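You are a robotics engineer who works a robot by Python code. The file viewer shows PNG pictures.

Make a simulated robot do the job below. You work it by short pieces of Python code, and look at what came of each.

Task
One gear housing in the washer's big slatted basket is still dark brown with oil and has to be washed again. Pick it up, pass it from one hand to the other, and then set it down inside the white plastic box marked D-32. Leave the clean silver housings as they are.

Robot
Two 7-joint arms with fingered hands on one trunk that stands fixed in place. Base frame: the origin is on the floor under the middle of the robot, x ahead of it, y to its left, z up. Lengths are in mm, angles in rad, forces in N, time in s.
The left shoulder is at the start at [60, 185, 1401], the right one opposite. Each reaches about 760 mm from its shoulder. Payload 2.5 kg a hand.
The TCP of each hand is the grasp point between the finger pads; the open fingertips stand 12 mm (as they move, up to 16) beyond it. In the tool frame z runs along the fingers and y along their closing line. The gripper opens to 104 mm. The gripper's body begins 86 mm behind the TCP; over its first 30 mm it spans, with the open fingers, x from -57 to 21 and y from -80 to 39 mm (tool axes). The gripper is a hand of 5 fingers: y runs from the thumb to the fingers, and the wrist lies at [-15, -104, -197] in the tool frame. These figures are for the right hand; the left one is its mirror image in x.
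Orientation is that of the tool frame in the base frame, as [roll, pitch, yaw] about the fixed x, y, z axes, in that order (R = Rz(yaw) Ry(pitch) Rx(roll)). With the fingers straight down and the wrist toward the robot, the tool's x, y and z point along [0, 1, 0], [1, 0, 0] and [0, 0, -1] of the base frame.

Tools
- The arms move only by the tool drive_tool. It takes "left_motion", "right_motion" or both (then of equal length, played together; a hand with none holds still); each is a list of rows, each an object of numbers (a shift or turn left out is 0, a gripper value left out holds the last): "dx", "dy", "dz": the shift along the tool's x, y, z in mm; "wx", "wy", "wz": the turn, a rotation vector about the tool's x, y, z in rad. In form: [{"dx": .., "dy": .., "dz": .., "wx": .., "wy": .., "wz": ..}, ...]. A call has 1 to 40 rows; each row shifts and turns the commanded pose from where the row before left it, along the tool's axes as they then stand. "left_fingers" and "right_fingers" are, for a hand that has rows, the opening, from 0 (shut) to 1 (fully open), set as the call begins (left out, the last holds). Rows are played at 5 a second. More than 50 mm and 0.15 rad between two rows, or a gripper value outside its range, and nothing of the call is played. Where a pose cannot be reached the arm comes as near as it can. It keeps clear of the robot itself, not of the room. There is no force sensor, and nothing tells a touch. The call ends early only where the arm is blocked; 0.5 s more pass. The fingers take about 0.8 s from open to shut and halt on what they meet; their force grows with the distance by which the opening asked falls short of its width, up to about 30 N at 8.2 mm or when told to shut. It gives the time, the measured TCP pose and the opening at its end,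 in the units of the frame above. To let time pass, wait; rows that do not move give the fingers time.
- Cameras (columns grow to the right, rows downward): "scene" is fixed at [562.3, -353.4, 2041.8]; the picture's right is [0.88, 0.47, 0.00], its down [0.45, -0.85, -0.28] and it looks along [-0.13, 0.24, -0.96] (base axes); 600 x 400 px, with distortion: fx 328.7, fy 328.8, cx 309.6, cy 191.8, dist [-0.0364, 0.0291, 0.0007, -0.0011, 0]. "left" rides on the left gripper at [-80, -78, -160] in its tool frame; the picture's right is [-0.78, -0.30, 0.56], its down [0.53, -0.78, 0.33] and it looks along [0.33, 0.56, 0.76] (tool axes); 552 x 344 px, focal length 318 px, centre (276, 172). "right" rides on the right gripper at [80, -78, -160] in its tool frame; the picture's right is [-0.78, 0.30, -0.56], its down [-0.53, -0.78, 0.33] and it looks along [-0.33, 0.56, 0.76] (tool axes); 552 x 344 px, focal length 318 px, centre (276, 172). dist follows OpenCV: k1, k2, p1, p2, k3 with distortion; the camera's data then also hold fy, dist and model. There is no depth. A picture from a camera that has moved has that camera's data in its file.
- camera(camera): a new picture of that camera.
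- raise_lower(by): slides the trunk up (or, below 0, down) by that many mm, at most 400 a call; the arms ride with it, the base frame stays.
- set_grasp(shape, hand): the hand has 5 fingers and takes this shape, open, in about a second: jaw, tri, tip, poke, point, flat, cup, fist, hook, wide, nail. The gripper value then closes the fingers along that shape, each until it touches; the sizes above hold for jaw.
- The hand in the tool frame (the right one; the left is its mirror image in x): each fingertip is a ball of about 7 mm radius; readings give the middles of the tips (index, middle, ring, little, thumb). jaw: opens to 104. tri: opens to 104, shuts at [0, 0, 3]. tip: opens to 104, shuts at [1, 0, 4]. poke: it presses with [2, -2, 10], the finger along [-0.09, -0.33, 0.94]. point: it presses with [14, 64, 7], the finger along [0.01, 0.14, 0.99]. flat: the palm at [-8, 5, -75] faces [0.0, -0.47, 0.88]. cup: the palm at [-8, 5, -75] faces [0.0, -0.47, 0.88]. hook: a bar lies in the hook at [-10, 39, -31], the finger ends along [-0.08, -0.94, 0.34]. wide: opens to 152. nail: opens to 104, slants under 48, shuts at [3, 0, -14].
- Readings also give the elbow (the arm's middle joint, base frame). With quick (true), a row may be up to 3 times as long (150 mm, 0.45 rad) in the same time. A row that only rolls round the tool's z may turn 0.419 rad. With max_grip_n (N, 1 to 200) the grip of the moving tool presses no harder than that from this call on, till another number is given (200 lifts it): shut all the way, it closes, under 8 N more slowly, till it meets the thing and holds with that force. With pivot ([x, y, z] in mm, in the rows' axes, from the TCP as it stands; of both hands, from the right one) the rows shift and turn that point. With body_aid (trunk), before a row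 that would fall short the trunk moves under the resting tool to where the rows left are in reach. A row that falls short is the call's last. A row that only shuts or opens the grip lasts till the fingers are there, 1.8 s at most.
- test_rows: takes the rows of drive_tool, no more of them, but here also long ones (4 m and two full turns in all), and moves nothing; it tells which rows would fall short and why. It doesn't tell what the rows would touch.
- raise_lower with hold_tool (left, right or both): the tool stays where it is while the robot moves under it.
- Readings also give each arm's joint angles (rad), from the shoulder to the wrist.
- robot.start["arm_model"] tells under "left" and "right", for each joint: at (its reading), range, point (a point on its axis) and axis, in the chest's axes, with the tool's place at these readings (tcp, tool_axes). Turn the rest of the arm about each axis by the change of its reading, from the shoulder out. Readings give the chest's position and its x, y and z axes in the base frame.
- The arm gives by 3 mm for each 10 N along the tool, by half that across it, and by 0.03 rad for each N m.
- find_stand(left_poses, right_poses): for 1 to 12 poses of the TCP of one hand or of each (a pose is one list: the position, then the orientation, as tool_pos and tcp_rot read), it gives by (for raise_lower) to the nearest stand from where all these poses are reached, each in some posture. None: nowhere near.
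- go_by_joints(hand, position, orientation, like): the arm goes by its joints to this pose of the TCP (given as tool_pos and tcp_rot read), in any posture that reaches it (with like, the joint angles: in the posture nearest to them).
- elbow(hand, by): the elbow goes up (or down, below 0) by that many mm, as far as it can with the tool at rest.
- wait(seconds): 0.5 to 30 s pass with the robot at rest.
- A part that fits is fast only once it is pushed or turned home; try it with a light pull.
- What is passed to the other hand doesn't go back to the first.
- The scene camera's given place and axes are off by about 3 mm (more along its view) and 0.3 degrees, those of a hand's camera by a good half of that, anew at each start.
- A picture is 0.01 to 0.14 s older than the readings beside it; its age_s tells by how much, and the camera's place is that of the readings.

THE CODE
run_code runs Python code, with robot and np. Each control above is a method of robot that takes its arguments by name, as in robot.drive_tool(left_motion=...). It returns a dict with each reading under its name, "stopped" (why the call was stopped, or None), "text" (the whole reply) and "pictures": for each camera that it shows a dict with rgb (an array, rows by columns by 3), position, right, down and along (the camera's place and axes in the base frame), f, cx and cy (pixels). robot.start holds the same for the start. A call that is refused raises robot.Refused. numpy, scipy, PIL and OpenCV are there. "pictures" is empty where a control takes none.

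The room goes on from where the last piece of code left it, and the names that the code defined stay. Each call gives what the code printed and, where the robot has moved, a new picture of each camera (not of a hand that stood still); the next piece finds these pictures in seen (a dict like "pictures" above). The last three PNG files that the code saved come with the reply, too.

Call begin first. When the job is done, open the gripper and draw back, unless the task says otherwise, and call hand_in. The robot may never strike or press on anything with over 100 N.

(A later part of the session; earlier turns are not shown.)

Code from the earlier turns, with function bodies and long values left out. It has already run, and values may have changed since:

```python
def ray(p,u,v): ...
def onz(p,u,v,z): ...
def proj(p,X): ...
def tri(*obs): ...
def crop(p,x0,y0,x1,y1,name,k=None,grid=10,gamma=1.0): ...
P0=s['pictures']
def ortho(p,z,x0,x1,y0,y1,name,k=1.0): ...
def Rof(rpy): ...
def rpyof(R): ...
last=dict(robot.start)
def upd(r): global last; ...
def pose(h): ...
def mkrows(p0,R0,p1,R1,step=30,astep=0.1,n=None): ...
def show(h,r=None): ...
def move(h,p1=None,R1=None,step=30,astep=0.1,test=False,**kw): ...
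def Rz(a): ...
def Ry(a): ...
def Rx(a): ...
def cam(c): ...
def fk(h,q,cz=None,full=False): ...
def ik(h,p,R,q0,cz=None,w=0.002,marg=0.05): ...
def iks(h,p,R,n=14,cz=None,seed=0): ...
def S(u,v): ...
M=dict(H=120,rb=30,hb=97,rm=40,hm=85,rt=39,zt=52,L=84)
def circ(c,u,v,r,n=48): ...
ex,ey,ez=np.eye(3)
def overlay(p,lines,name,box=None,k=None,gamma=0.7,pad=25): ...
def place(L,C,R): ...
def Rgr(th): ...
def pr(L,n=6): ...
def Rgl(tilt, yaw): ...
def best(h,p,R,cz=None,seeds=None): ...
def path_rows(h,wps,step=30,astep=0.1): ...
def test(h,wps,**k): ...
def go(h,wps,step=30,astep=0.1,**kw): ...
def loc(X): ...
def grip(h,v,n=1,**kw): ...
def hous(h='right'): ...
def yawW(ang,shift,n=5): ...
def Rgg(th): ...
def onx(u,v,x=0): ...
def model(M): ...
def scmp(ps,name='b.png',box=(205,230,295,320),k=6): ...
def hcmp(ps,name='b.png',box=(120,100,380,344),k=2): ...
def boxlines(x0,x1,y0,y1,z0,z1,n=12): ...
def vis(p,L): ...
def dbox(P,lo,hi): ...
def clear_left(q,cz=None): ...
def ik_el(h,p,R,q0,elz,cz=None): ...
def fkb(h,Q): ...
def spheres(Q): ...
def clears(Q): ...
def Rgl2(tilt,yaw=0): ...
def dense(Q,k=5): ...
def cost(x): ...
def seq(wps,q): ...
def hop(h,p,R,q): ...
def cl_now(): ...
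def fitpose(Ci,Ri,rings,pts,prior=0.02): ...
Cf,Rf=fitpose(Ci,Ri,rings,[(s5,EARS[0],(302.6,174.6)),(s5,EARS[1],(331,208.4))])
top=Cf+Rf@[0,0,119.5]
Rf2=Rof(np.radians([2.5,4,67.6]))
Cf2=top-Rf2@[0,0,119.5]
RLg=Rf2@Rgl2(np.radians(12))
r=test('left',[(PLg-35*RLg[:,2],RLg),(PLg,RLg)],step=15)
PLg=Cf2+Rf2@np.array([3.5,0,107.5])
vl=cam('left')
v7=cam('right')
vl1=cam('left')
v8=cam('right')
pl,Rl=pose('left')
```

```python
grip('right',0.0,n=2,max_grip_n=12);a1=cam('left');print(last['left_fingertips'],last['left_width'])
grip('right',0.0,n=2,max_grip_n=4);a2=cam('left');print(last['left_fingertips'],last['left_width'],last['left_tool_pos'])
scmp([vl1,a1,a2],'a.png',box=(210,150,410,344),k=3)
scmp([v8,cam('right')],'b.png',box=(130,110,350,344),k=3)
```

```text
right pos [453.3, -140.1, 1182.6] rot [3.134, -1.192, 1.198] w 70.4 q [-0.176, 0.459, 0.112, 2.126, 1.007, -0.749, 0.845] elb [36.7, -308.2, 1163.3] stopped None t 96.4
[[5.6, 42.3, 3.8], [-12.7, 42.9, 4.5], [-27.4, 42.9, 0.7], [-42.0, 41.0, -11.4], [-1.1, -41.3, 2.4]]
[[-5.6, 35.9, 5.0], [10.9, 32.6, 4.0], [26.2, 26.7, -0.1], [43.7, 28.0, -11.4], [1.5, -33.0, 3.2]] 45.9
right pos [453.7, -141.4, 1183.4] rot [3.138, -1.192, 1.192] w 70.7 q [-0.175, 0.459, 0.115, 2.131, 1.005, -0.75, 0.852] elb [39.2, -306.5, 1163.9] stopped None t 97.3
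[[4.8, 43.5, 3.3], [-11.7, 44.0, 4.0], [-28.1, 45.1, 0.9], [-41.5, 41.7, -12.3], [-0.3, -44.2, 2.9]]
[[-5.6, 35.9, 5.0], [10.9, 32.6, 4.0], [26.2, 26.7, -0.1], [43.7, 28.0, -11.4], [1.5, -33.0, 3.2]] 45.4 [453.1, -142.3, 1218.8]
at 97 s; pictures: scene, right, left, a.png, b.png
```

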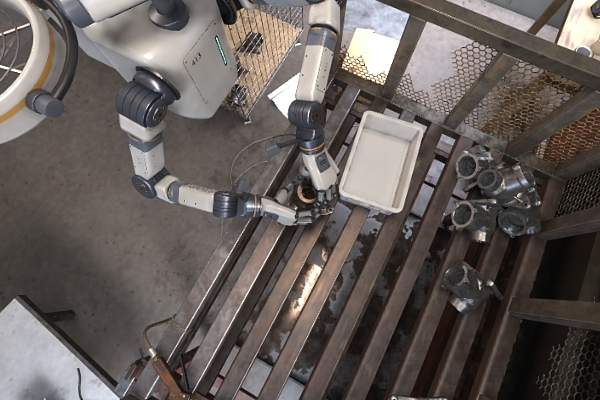

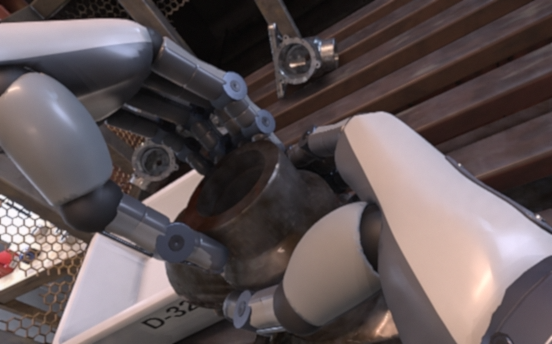

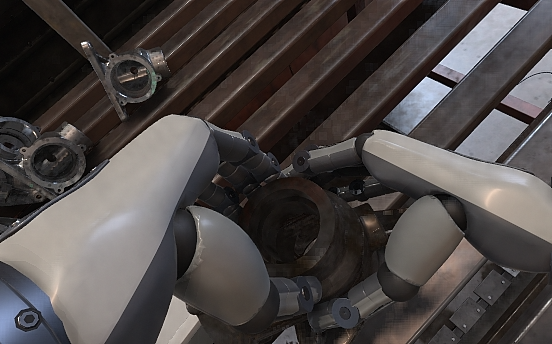

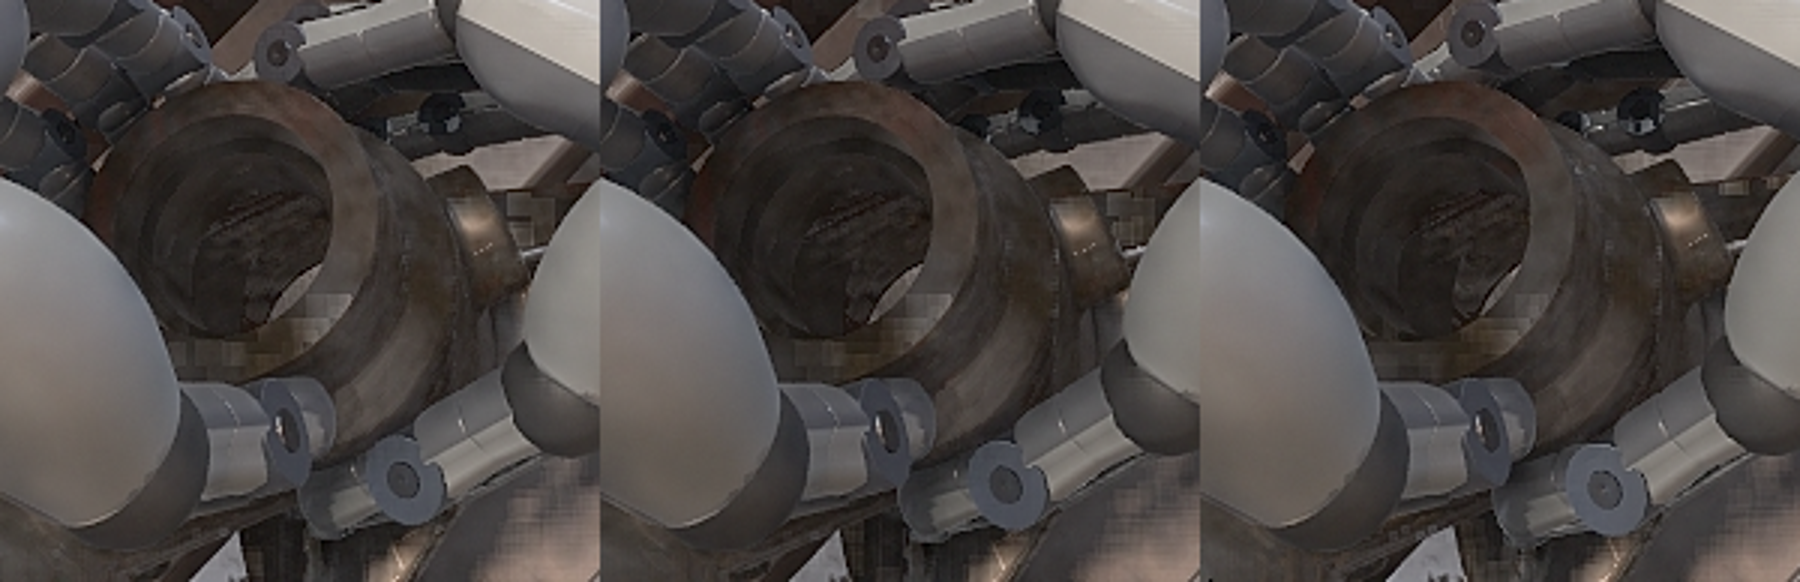

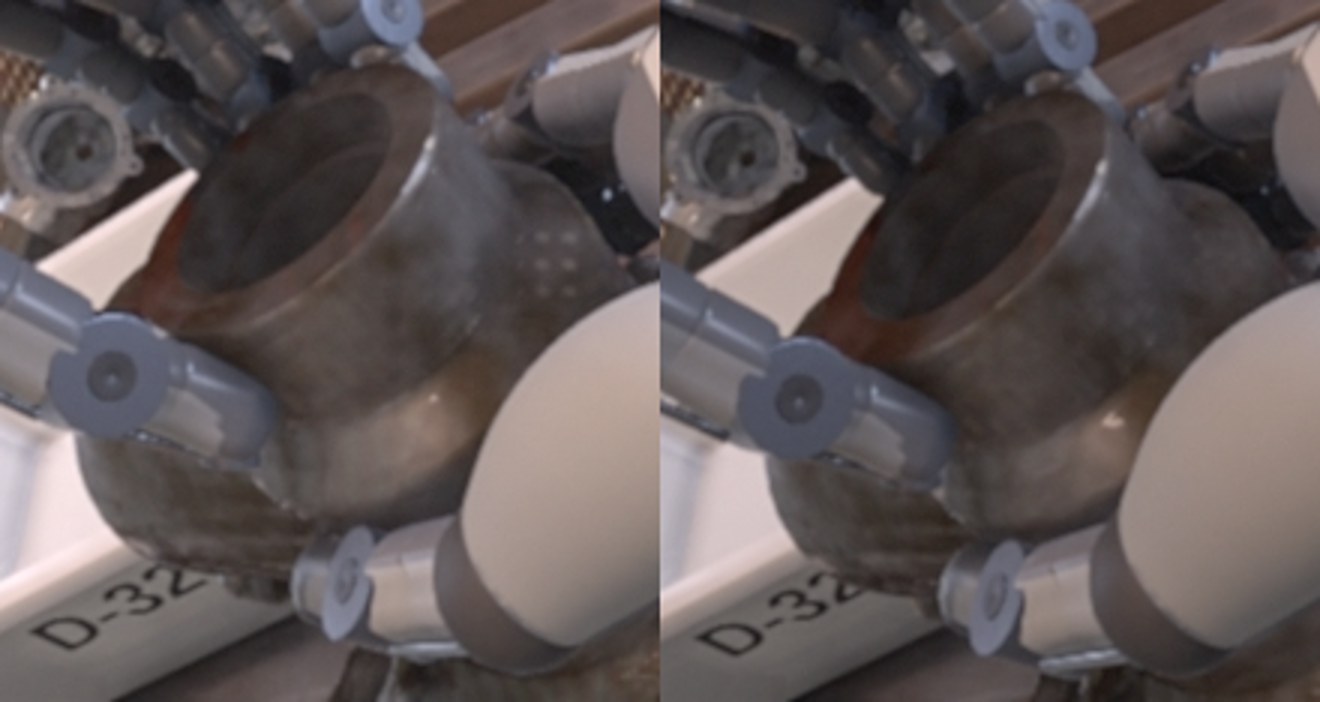

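```python
grip('right',1.0,max_grip_n=200);a3=cam('left');print(last['left_fingertips'],last['left_width'],last['left_tool_pos'])
p,R=pose('right')
go('right',[(p-40*R[:,2],R)],step=10)
go('right',[(p-130*R[:,2],R)],step=25)
a4=cam('left');v9=cam('right');s9=cam('scene');print(last['left_fingertips'],last['left_width'],last['left_tool_pos'])
scmp([a2,a3,a4],'a.png',box=(210,150,410,344),k=3)
crop(v9,60,60,360,344,'b.png',gamma=0.7,grid=20)
```

```text
right pos [451.9, -141.0, 1179.5] rot [3.134, -1.193, 1.196] w 101.9 q [-0.183, 0.457, 0.113, 2.126, 1.007, -0.742, 0.841] elb [35.6, -304.5, 1161.8] stopped None t 99.4
[[6.2, 58.8, 2.8], [-10.7, 60.1, 3.4], [-28.3, 59.3, 0.7], [-43.5, 57.0, -19.7], [0.3, -59.6, 2.0]]
[[-5.6, 35.9, 5.0], [10.9, 32.6, 4.0], [26.2, 26.7, -0.1], [43.7, 28.0, -11.4], [-0.9, -32.1, 2.6]] 45.5 [454.3, -143.8, 1219.9]
right pos [437.6, -176.6, 1195.9] rot [3.134, -1.193, 1.196] w 101.9 q [-0.257, 0.553, 0.244, 2.152, 1.18, -0.754, 0.798] elb [17.9, -329.2, 1179.9] stopped None t 100.7
right pos [409.6, -254.1, 1228.6] rot [3.136, -1.192, 1.193] w 101.9 q [-0.407, 0.658, 0.583, 2.108, 1.569, -0.864, 0.607] elb [-6.4, -359.0, 1208.6] stopped None t 101.9
[[-5.6, 35.9, 5.0], [10.9, 32.6, 4.0], [26.2, 26.7, -0.1], [43.7, 28.0, -11.4], [-0.6, -33.2, 3.4]] 45.4 [454.3, -143.9, 1219.9]
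at 102 s; pictures: scene, right, a.png, b.png
```

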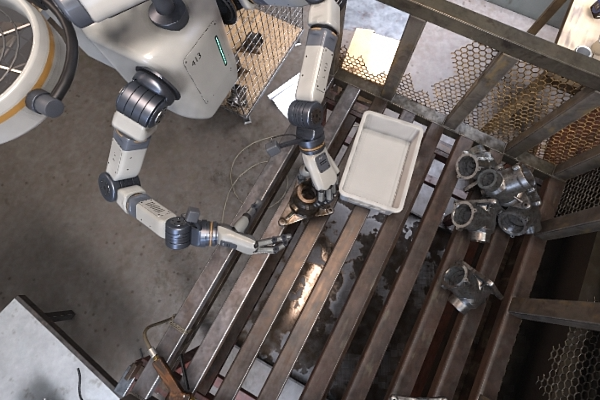

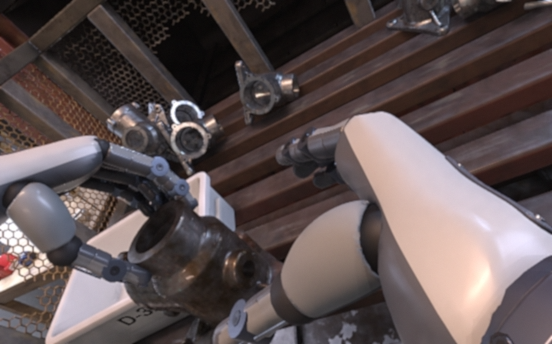

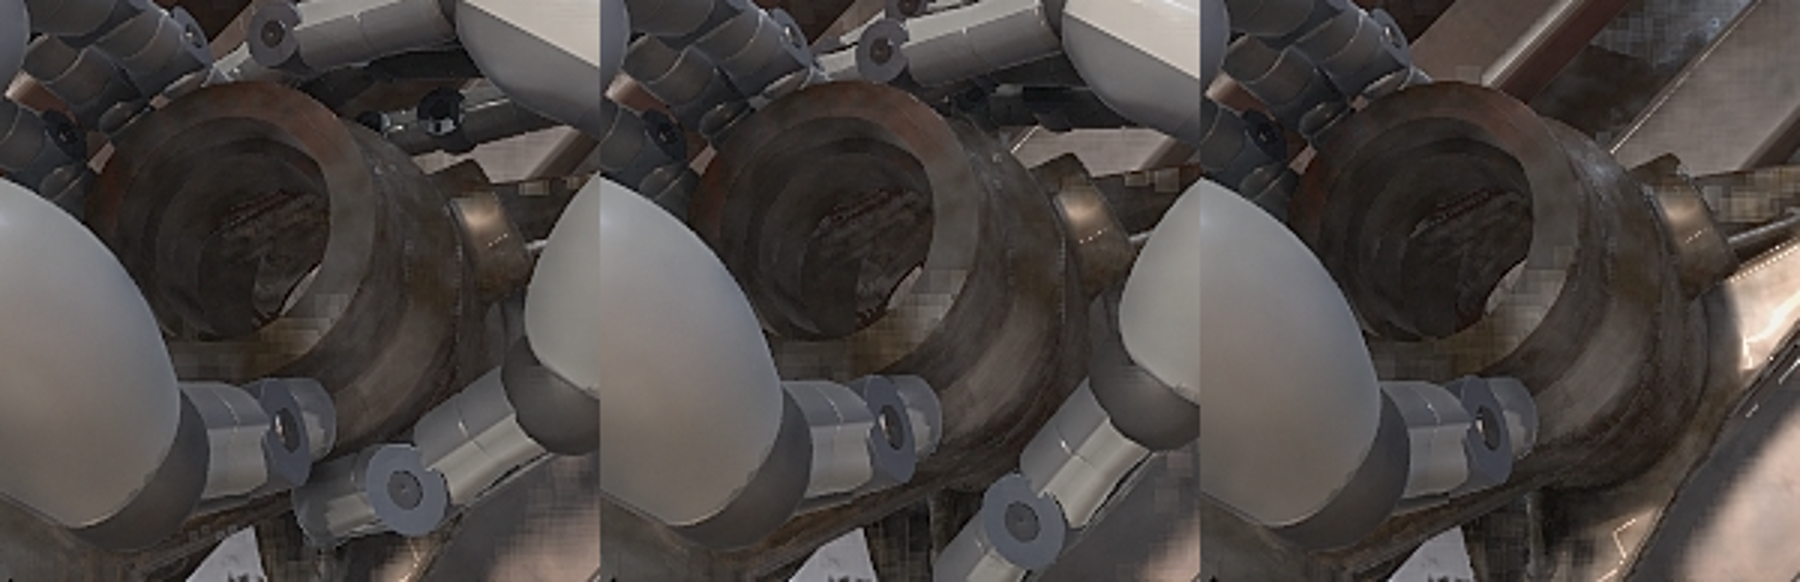

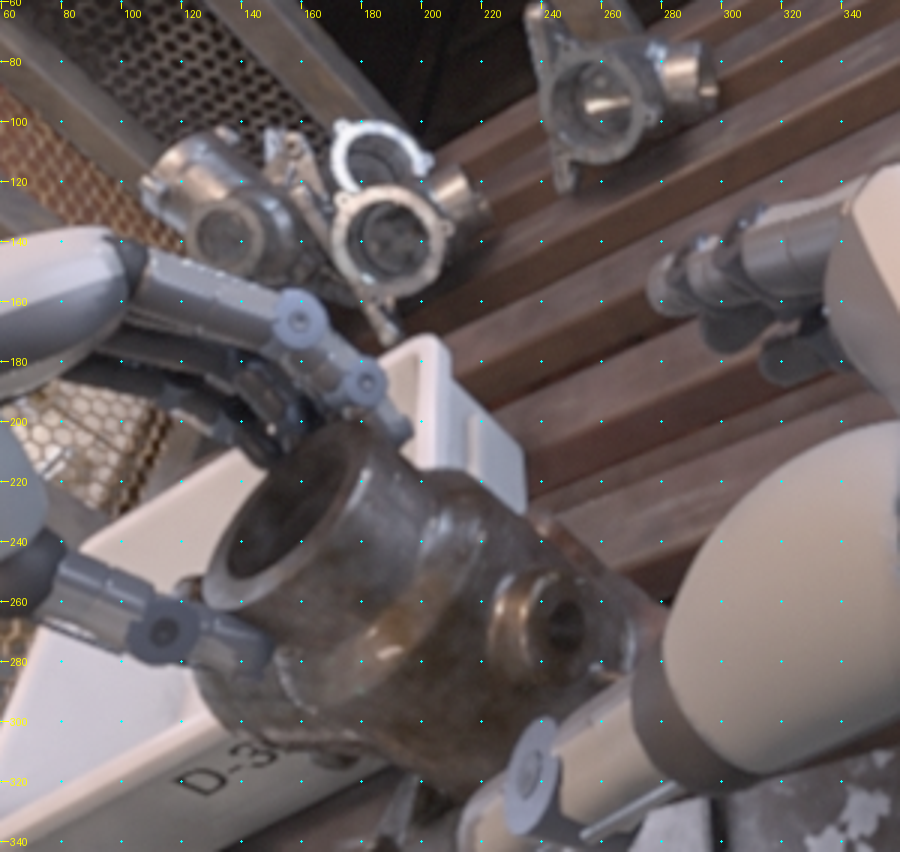

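```python
def rrect(c,az,L,W,r,z,n=6):
    u=np.array([np.cos(az),np.sin(az),0]);v=np.array([np.sin(az),-np.cos(az),0]);P=[]
    for su,sv,a0 in ((1,1,0),(-1,1,90),(-1,-1,180),(1,-1,270)):
        for t in np.radians(np.linspace(a0,a0+90,n)): P.append(np.r_[c,z]+u*(su*(L/2-r)+r*np.cos(t))+v*(sv*(W/2-r)+r*np.sin(t)))
    P.append(P[0]);P=np.array(P)
    return np.vstack([np.linspace(P[i],P[i+1],4)[:-1] for i in range(len(P)-1)]+[P[-1:]])
B=dict(c=np.array([585.,86]),az=np.radians(99),zr=1100,zf=1003)
def boxmodel(B): return [rrect(B['c'],B['az'],302,202,18,B['zr']),rrect(B['c'],B['az'],282,182,9,B['zr']),rrect(B['c'],B['az'],266,166,5,B['zf'])]
overlay(P0['left'],boxmodel(B),'a.png',box=[280,0,552,200]);overlay(P0['right'],boxmodel(B),'b.png',box=[0,0,220,250]);overlay(s9,boxmodel(B),'c.png',pad=8)
```

```text
at 102 s; pictures: a.png, b.png, c.png
```

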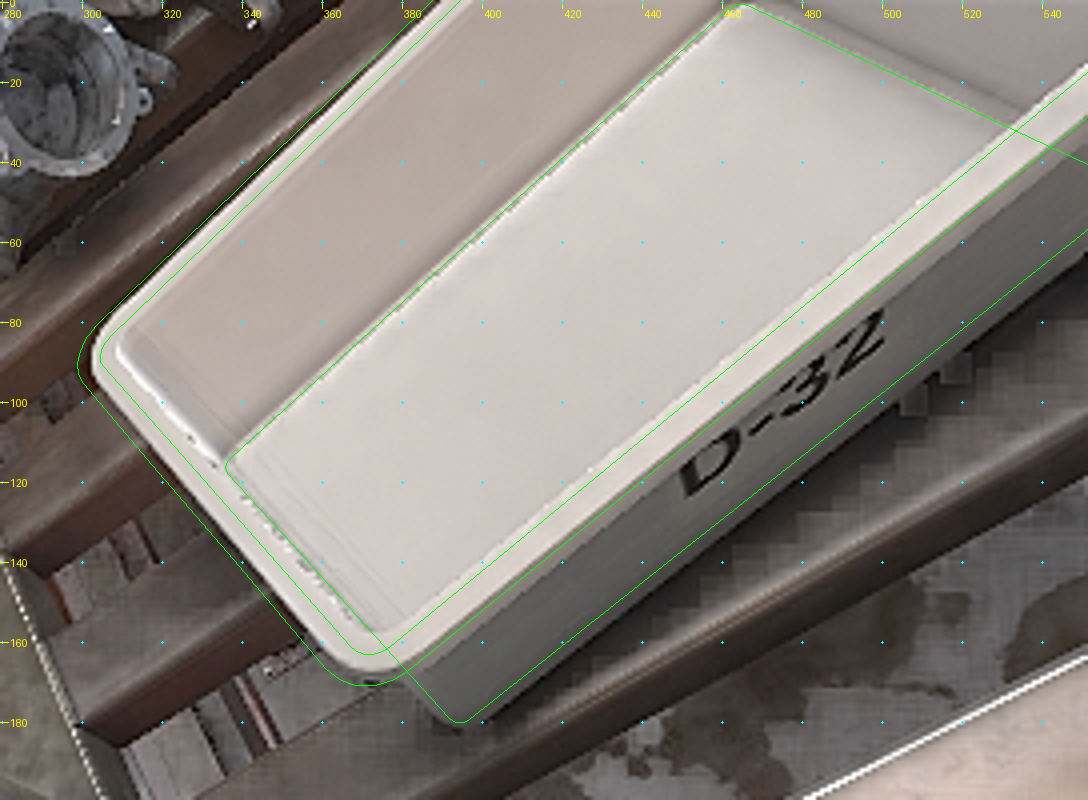

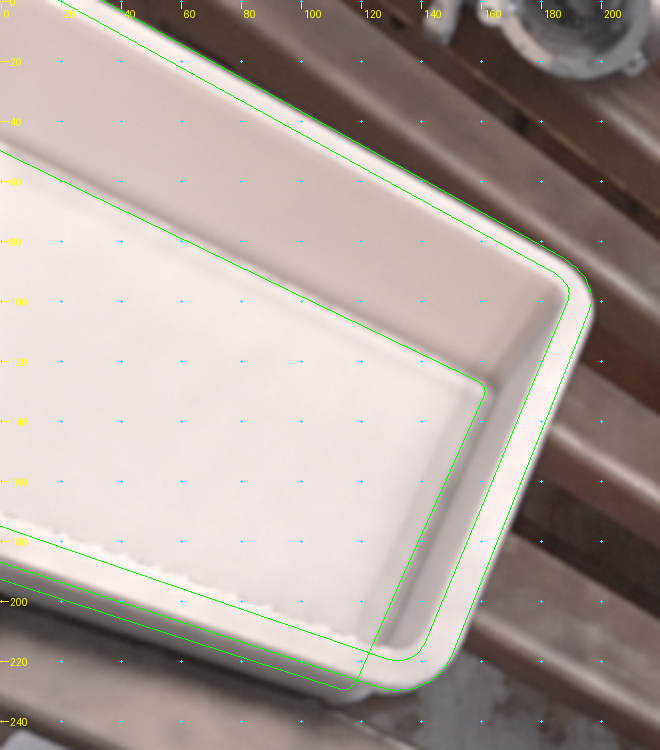

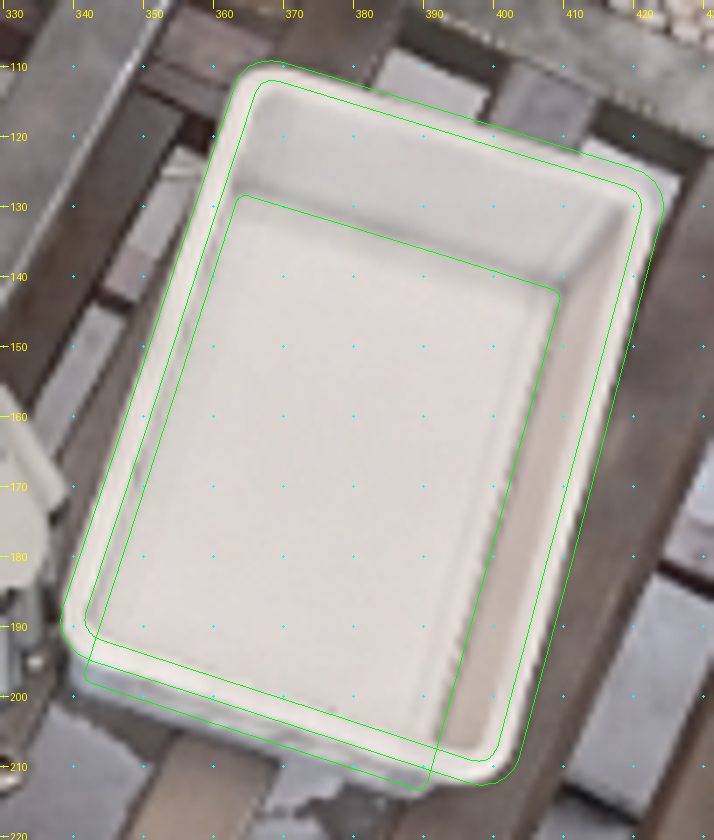

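```python
Cl=Cf2+[1,1,-3];Rl2=Rof(np.radians([2.5,6,67.6]));Cl=top+[1,1,-3]-Rl2@[0,0,119.5]
overlay(a4,place(model(M),Cl,Rl2),'a.png',box=[170,160,480,344]);overlay(v9,place(model(M),Cl,Rl2),'b.png');overlay(s9,place(model(M),Cl,Rl2),'c.png',pad=8)
```

```text
at 102 s; pictures: a.png, b.png, c.png
```

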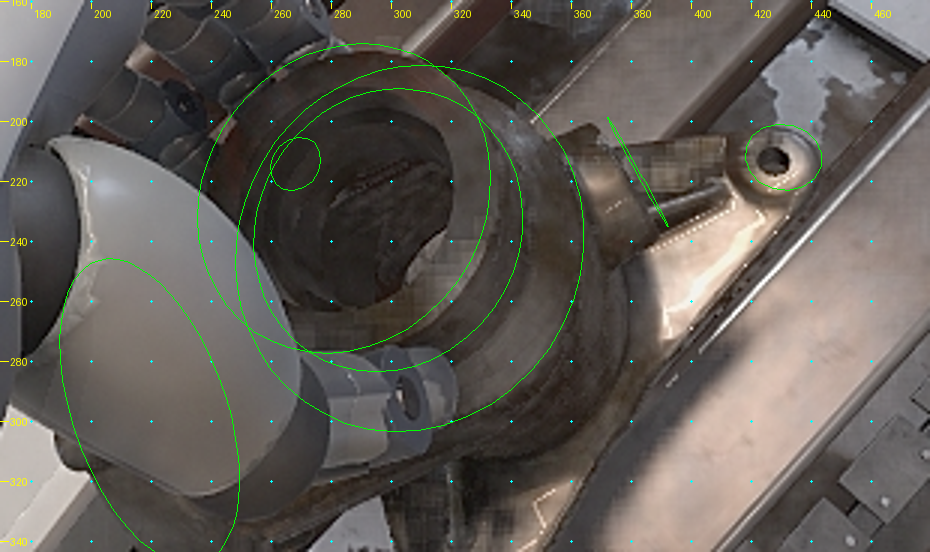

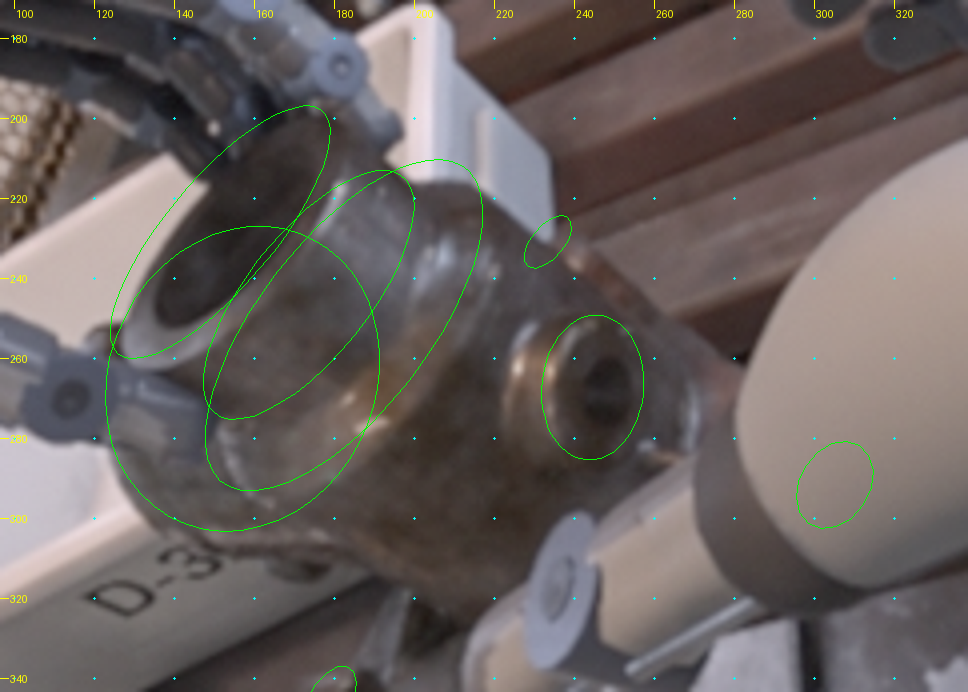

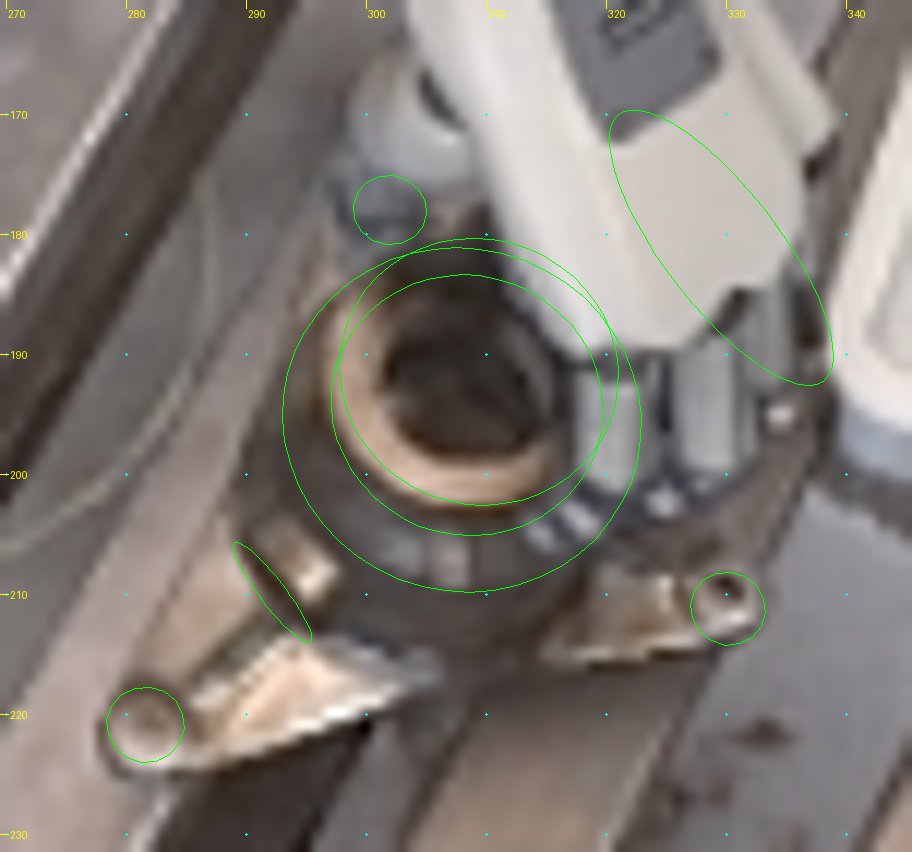

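```python
B['c']=np.array([585.,84])
Rl2=Rof(np.radians([3,5.5,67.6]));Cl=top+[0.5,0,-4.5]-Rl2@[0,0,119.5]
pl,Rl=pose('left');TL_R=Rl.T@Rl2;TL_p=Rl.T@(Cl-pl)
def housL():
    p,R=pose('left');return p+R@TL_p,R@TL_R
def toolL(C,R):
    RR=R@TL_R.T;return np.array(C,float)-RR@TL_p,RR
u=np.array([np.cos(B['az']),np.sin(B['az']),0]);v=np.array([u[1],-u[0],0])
Cb=np.r_[B['c'],0]-17.7*v-20*u;Rb=Rof(np.radians([0,1.5,72.2]));print(Cb)
qn=np.array(last['left_joint angles'])
wp=[toolL(Cl+[0,0,30],Rb),toolL((Cl+Cb)/2*[1,1,0]+[0,0,1140],Rb),toolL(Cb+[0,0,1140],Rb),toolL(Cb+[0,0,1070],Rb),toolL(Cb+[0,0,1003],Rb)]
print('up');o=seq([(p,R,z) for (p,R),z in zip(wp,(1550,1570,1560,1525,1485))],qn)
print('down');o=seq([(p,R,z) for (p,R),z in zip(wp,(1290,1270,1290,1250,1215))],qn)
```

```text
[570.647  61.477   0.   ]
up
[ 446. -148. 1251.] 0.0 [ 2.18 -0.02 -2.1   1.64  1.5  -0.68  1.56] [ 288.  162. 1550.] [ 362.  -62. 1440.] [109, 192, 60, 102, -3]
[ 510.  -40. 1249.] 0.0 [ 2.29  0.15 -2.45  1.64  1.87 -0.37  1.08] [ 274.  211. 1570.] [ 427.   46. 1438.] [117, 217, 61, 117, -3]
[ 574.   68. 1249.] 0.0 [ 2.21  0.34 -2.57  1.4   2.48 -0.41  0.22] [ 279.  263. 1544.] [ 491.  154. 1438.] [75, 222, 73, 122, 28]
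[ 574.   68. 1179.] 0.0 [ 2.05  0.34 -2.57  1.4   2.3  -0.27  0.33] [ 299.  263. 1507.] [ 491.  154. 1368.] [48, 152, 100, 52, 121]
[ 574.   68. 1112.] 0.0 [ 1.87  0.32 -2.57  1.33  2.13 -0.17  0.44] [ 315.  257. 1464.] [ 491.  154. 1301.] [28, 85, 110, -3, 94]
down
[ 446. -148. 1251.] 0.0 [ 1.09 -0.09 -0.91  1.64  0.54 -1.69  0.94] [ 304.  143. 1290.] [ 362.  -62. 1440.] [102, 184, 67, 109, -3]
[ 510.  -40. 1249.] 0.0 [ 0.99  0.09 -0.62  1.64  0.6  -1.67  0.59] [ 296.  197. 1270.] [ 427.   46. 1438.] [81, 215, 68, 122, -3]
[ 574.   68. 1249.] 0.0 [ 1.05  0.28 -0.48  1.4   0.77 -1.55  0.29] [ 298.  249. 1290.] [ 491.  154. 1438.] [29, 217, 80, 120, 28]
[ 574.   68. 1179.] 0.0 [ 0.88  0.26 -0.45  1.4   0.68 -1.43  0.22] [ 276.  243. 1250.] [ 491.  154. 1368.] [30, 152, 87, 52, 121]
[ 574.   68. 1112.] 0.0 [ 0.72  0.14 -0.31  1.32  0.53 -1.33  0.05] [ 253.  216. 1215.] [ 491.  154. 1301.] [39, 85, 60, -3, 94]
at 102 s; pictures: none, as the robot has not moved
```

```python
Cb=np.r_[B['c'],0]-17.7*v-25*u
wp=[toolL(Cl+[0,0,28],Rb),toolL((Cl+Cb)/2*[1,1,0]+[0,0,1135],Rb),toolL(Cb+[0,0,1135],Rb),toolL(Cb+[0,0,1070],Rb),toolL(Cb+[0,0,1003],Rb)]
o=seq([(p,R,z) for (p,R),z in zip(wp,(1275,1250,1255,1222,1198))],qn)
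go('left',wp[:1],step=8,astep=0.03)
r=upd(robot.elbow(hand='left',by=float(1280-last['left_elbow'][2])));show('left');cl_now()
a5=cam('left');print(last['left_fingertips']);scmp([a4,a5],'a.png',box=(210,150,460,344),k=3)
```

```text
[ 446. -148. 1249.] 0.0 [ 1.01 -0.15 -0.84  1.64  0.45 -1.73  0.86] [ 293.  129. 1275.] [ 362.  -62. 1438.] [104, 184, 58, 109, -3]
[ 510.  -42. 1244.] 0.0 [ 0.9  -0.05 -0.47  1.63  0.41 -1.74  0.44] [ 283.  161. 1250.] [ 427.   44. 1433.] [117, 195, 56, 117, -3]
[ 575.   63. 1244.] 0.0 [ 0.96 -0.06 -0.05  1.39  0.31 -1.72 -0.02] [ 293.  165. 1265.] [ 492.  150. 1433.] [113, 197, 57, 117, 25]
[ 575.   63. 1179.] 0.0 [ 0.81 -0.06 -0.05  1.39  0.31 -1.58 -0.06] [ 270.  167. 1232.] [ 492.  150. 1368.] [111, 152, 49, 52, 116]
[ 575.   63. 1112.] 0.0 [ 0.69 -0.05 -0.06  1.32  0.31 -1.4  -0.12] [ 249.  169. 1209.] [ 492.  150. 1301.] [110, 85, 35, -3, 89]
left pos [444.1, -146.2, 1252.0] rot [3.139, 0.211, 1.259] w 45.0 q [2.082, 0.038, -1.991, 1.644, 1.41, -0.805, 1.539] elb [301.2, 178.8, 1530.5] stopped None t 103.3
left pos [444.2, -146.4, 1252.1] rot [3.134, 0.218, 1.257] w 44.7 q [1.047, -0.119, -0.871, 1.649, 0.497, -1.714, 0.908] elb [301.5, 136.5, 1286.1] stopped None t 105.7
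clear [138, 225, 62, 132, -3]
[[-6.0, 35.1, 3.7], [10.8, 31.7, 4.7], [26.2, 26.7, -0.1], [43.7, 28.0, -11.4], [-0.4, -32.6, 3.0]]
at 106 s; pictures: scene, left, a.png
```

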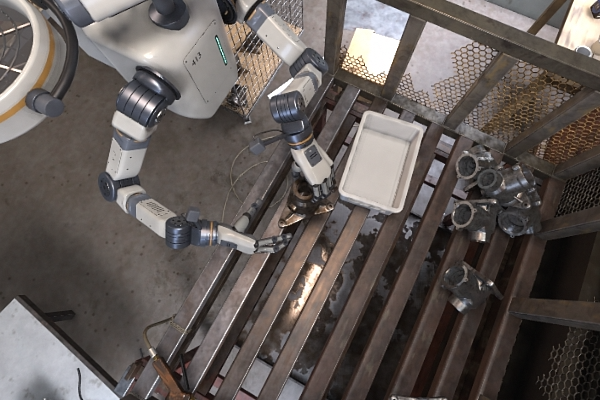

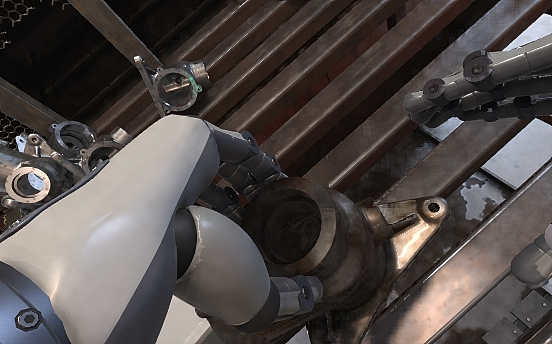

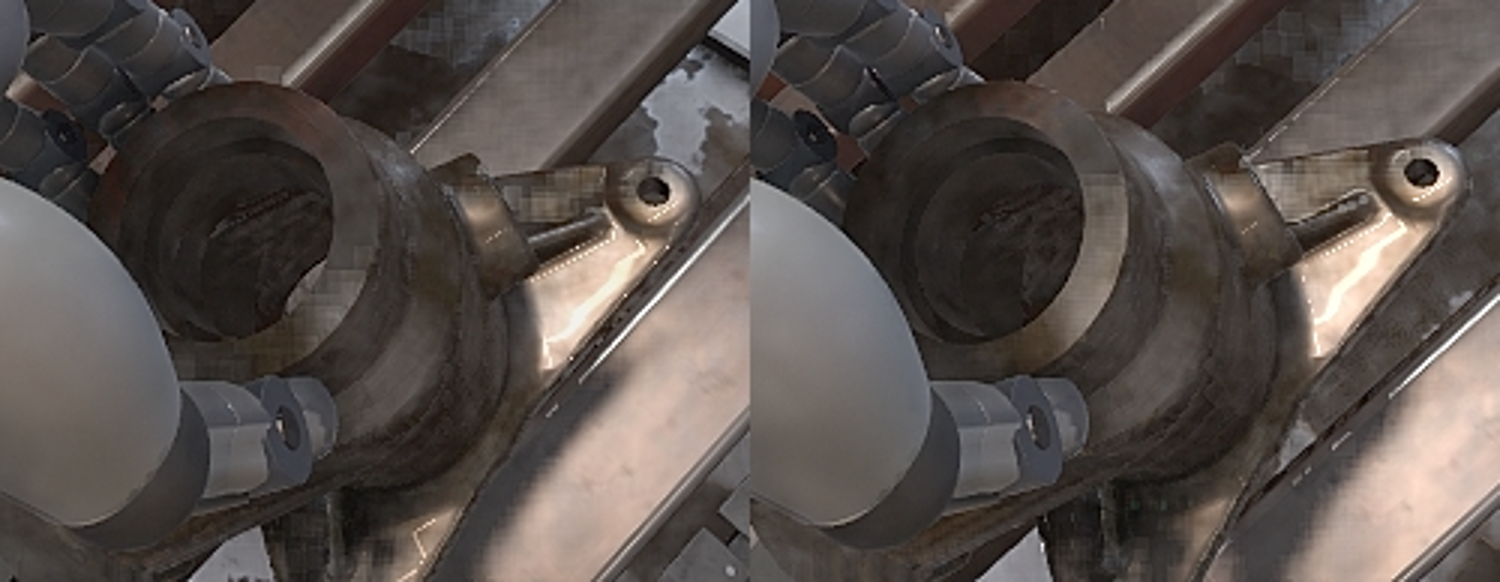

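```python
for k in (1,2):
    go('left',[(wp[k][0]+[0,0,5],wp[k][1])],step=14)
    c=cl_now()
    if k==1 and last['left_elbow'][1]>205:
        upd(robot.elbow(hand='left',by=-30));show('left');cl_now()
a6=cam('left');s6=cam('scene');r6=cam('right');print(last['left_fingertips']);scmp([a5,a6],'a.png',box=(210,150,460,344),k=3)
overlay(s6,place(model(M),*housL())+boxmodel(B),'b.png',pad=8)
overlay(r6,place(model(M),*housL())+boxmodel(B),'c.png',pad=8)
```

```text
left pos [510.6, -42.8, 1249.6] rot [3.134, 0.209, 1.259] w 44.6 q [1.141, 0.236, -0.86, 1.628, 0.787, -1.531, 0.77] elb [308.6, 233.1, 1303.0] stopped None t 108.1
clear [46, 224, 99, 124, 9]
left pos [510.4, -42.6, 1249.1] rot [3.135, 0.209, 1.259] w 44.4 q [1.03, 0.126, -0.689, 1.63, 0.641, -1.635, 0.651] elb [299.9, 208.3, 1278.7] stopped None t 108.9
clear [73, 223, 82, 123, 9]
left pos [575.0, 63.4, 1249.1] rot [3.135, 0.209, 1.259] w 43.8 q [1.105, 0.335, -0.611, 1.391, 0.848, -1.484, 0.363] elb [296.2, 261.5, 1305.6] stopped None t 111.5
clear [16, 223, 109, 123, 115]
[[-6.0, 35.1, 3.7], [11.5, 32.4, 5.1], [26.2, 26.7, -0.1], [43.7, 28.0, -11.4], [-0.4, -32.7, 2.8]]
at 112 s; pictures: scene, left, a.png, b.png, c.png
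```

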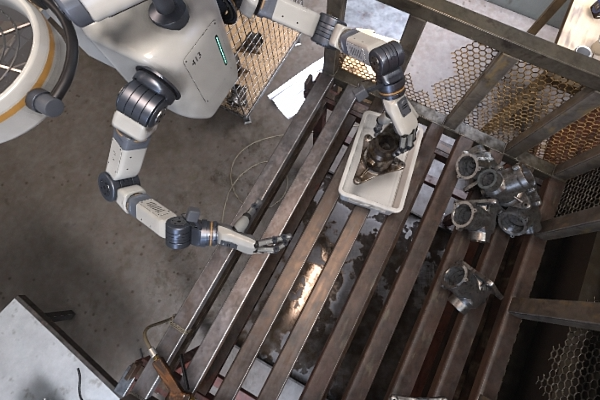

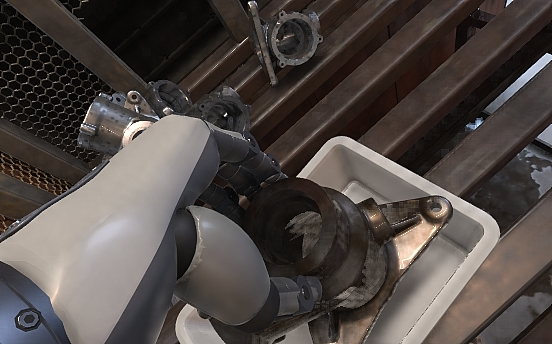

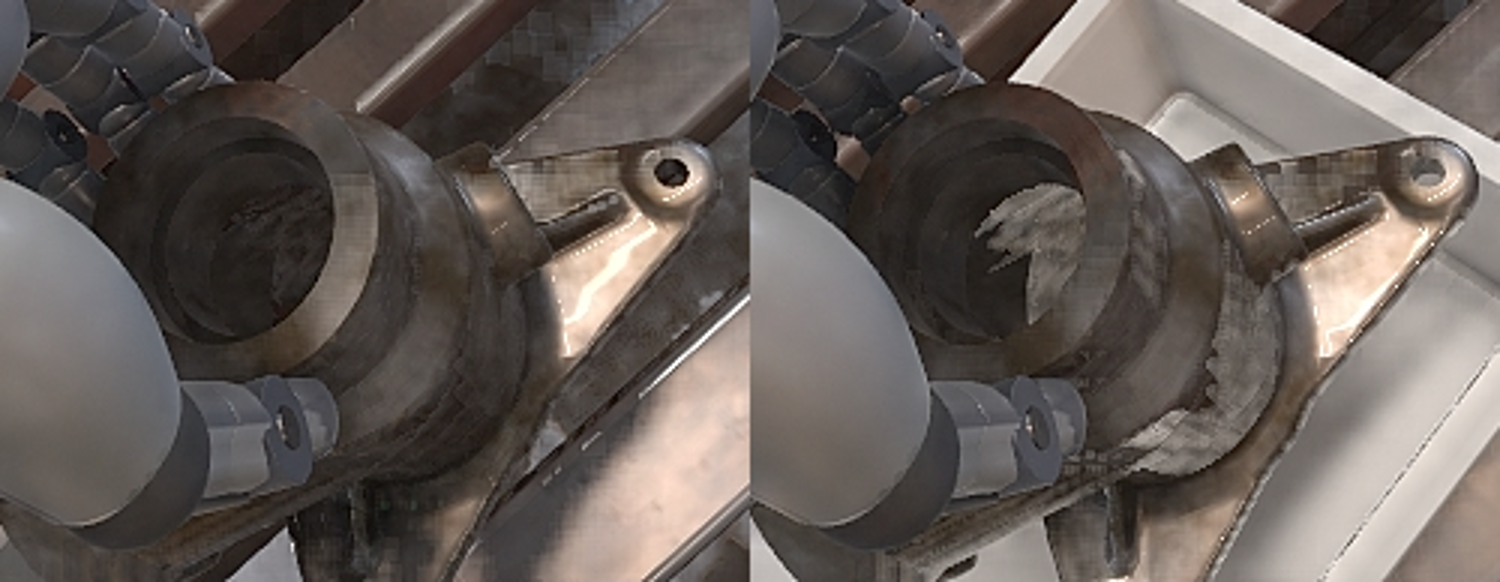

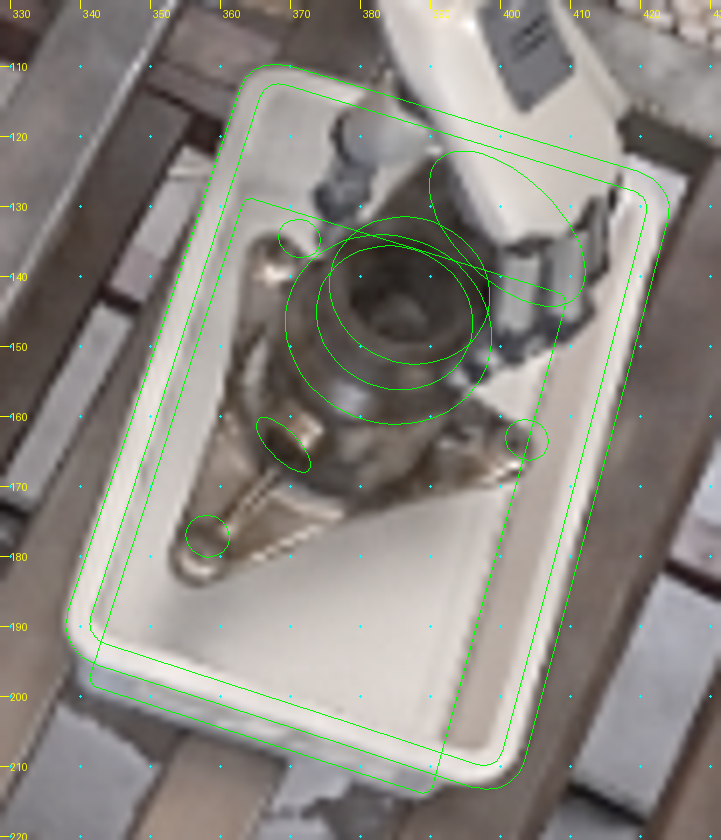

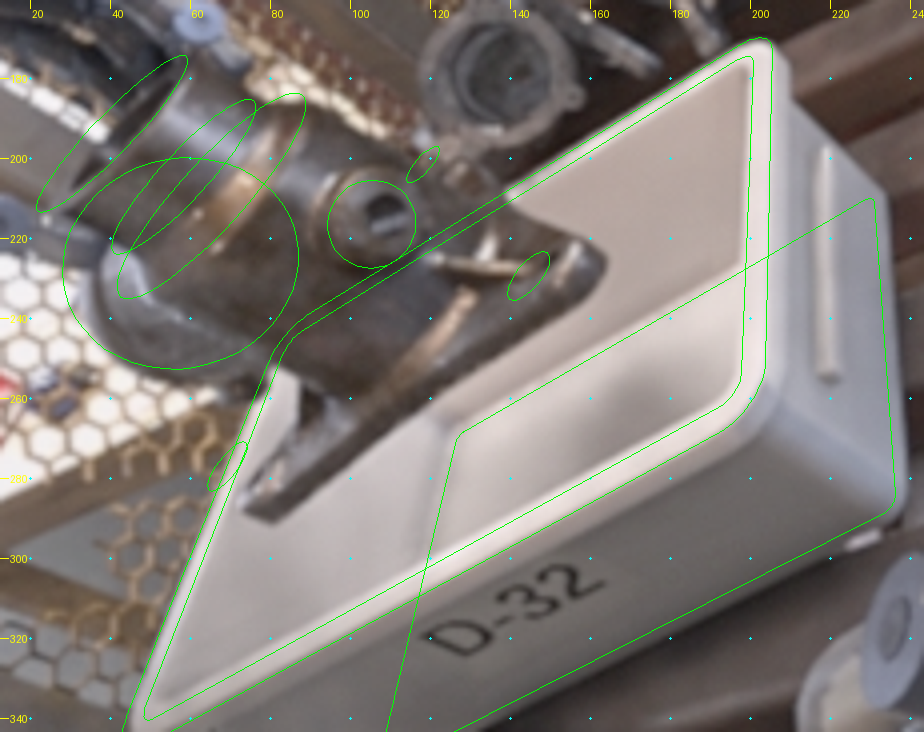

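```python
upd(robot.elbow(hand='left',by=-42));show('left');cl_now()
a7=cam('left');s7=cam('scene');r7=cam('right')
crop(s7,345,122,420,190,'a.png',gamma=0.8);crop(r7,10,165,175,300,'b.png',gamma=0.7);crop(a7,225,165,460,344,'c.png',gamma=0.6)
```

```text
left pos [575.0, 60.6, 1249.5] rot [3.134, 0.209, 1.259] w 43.8 q [1.009, 0.143, -0.323, 1.391, 0.593, -1.63, 0.199] elb [297.0, 217.8, 1276.7] stopped None t 112.6
clear [62, 223, 87, 124, 114]
at 113 s; pictures: scene, a.png, b.png, c.png
```

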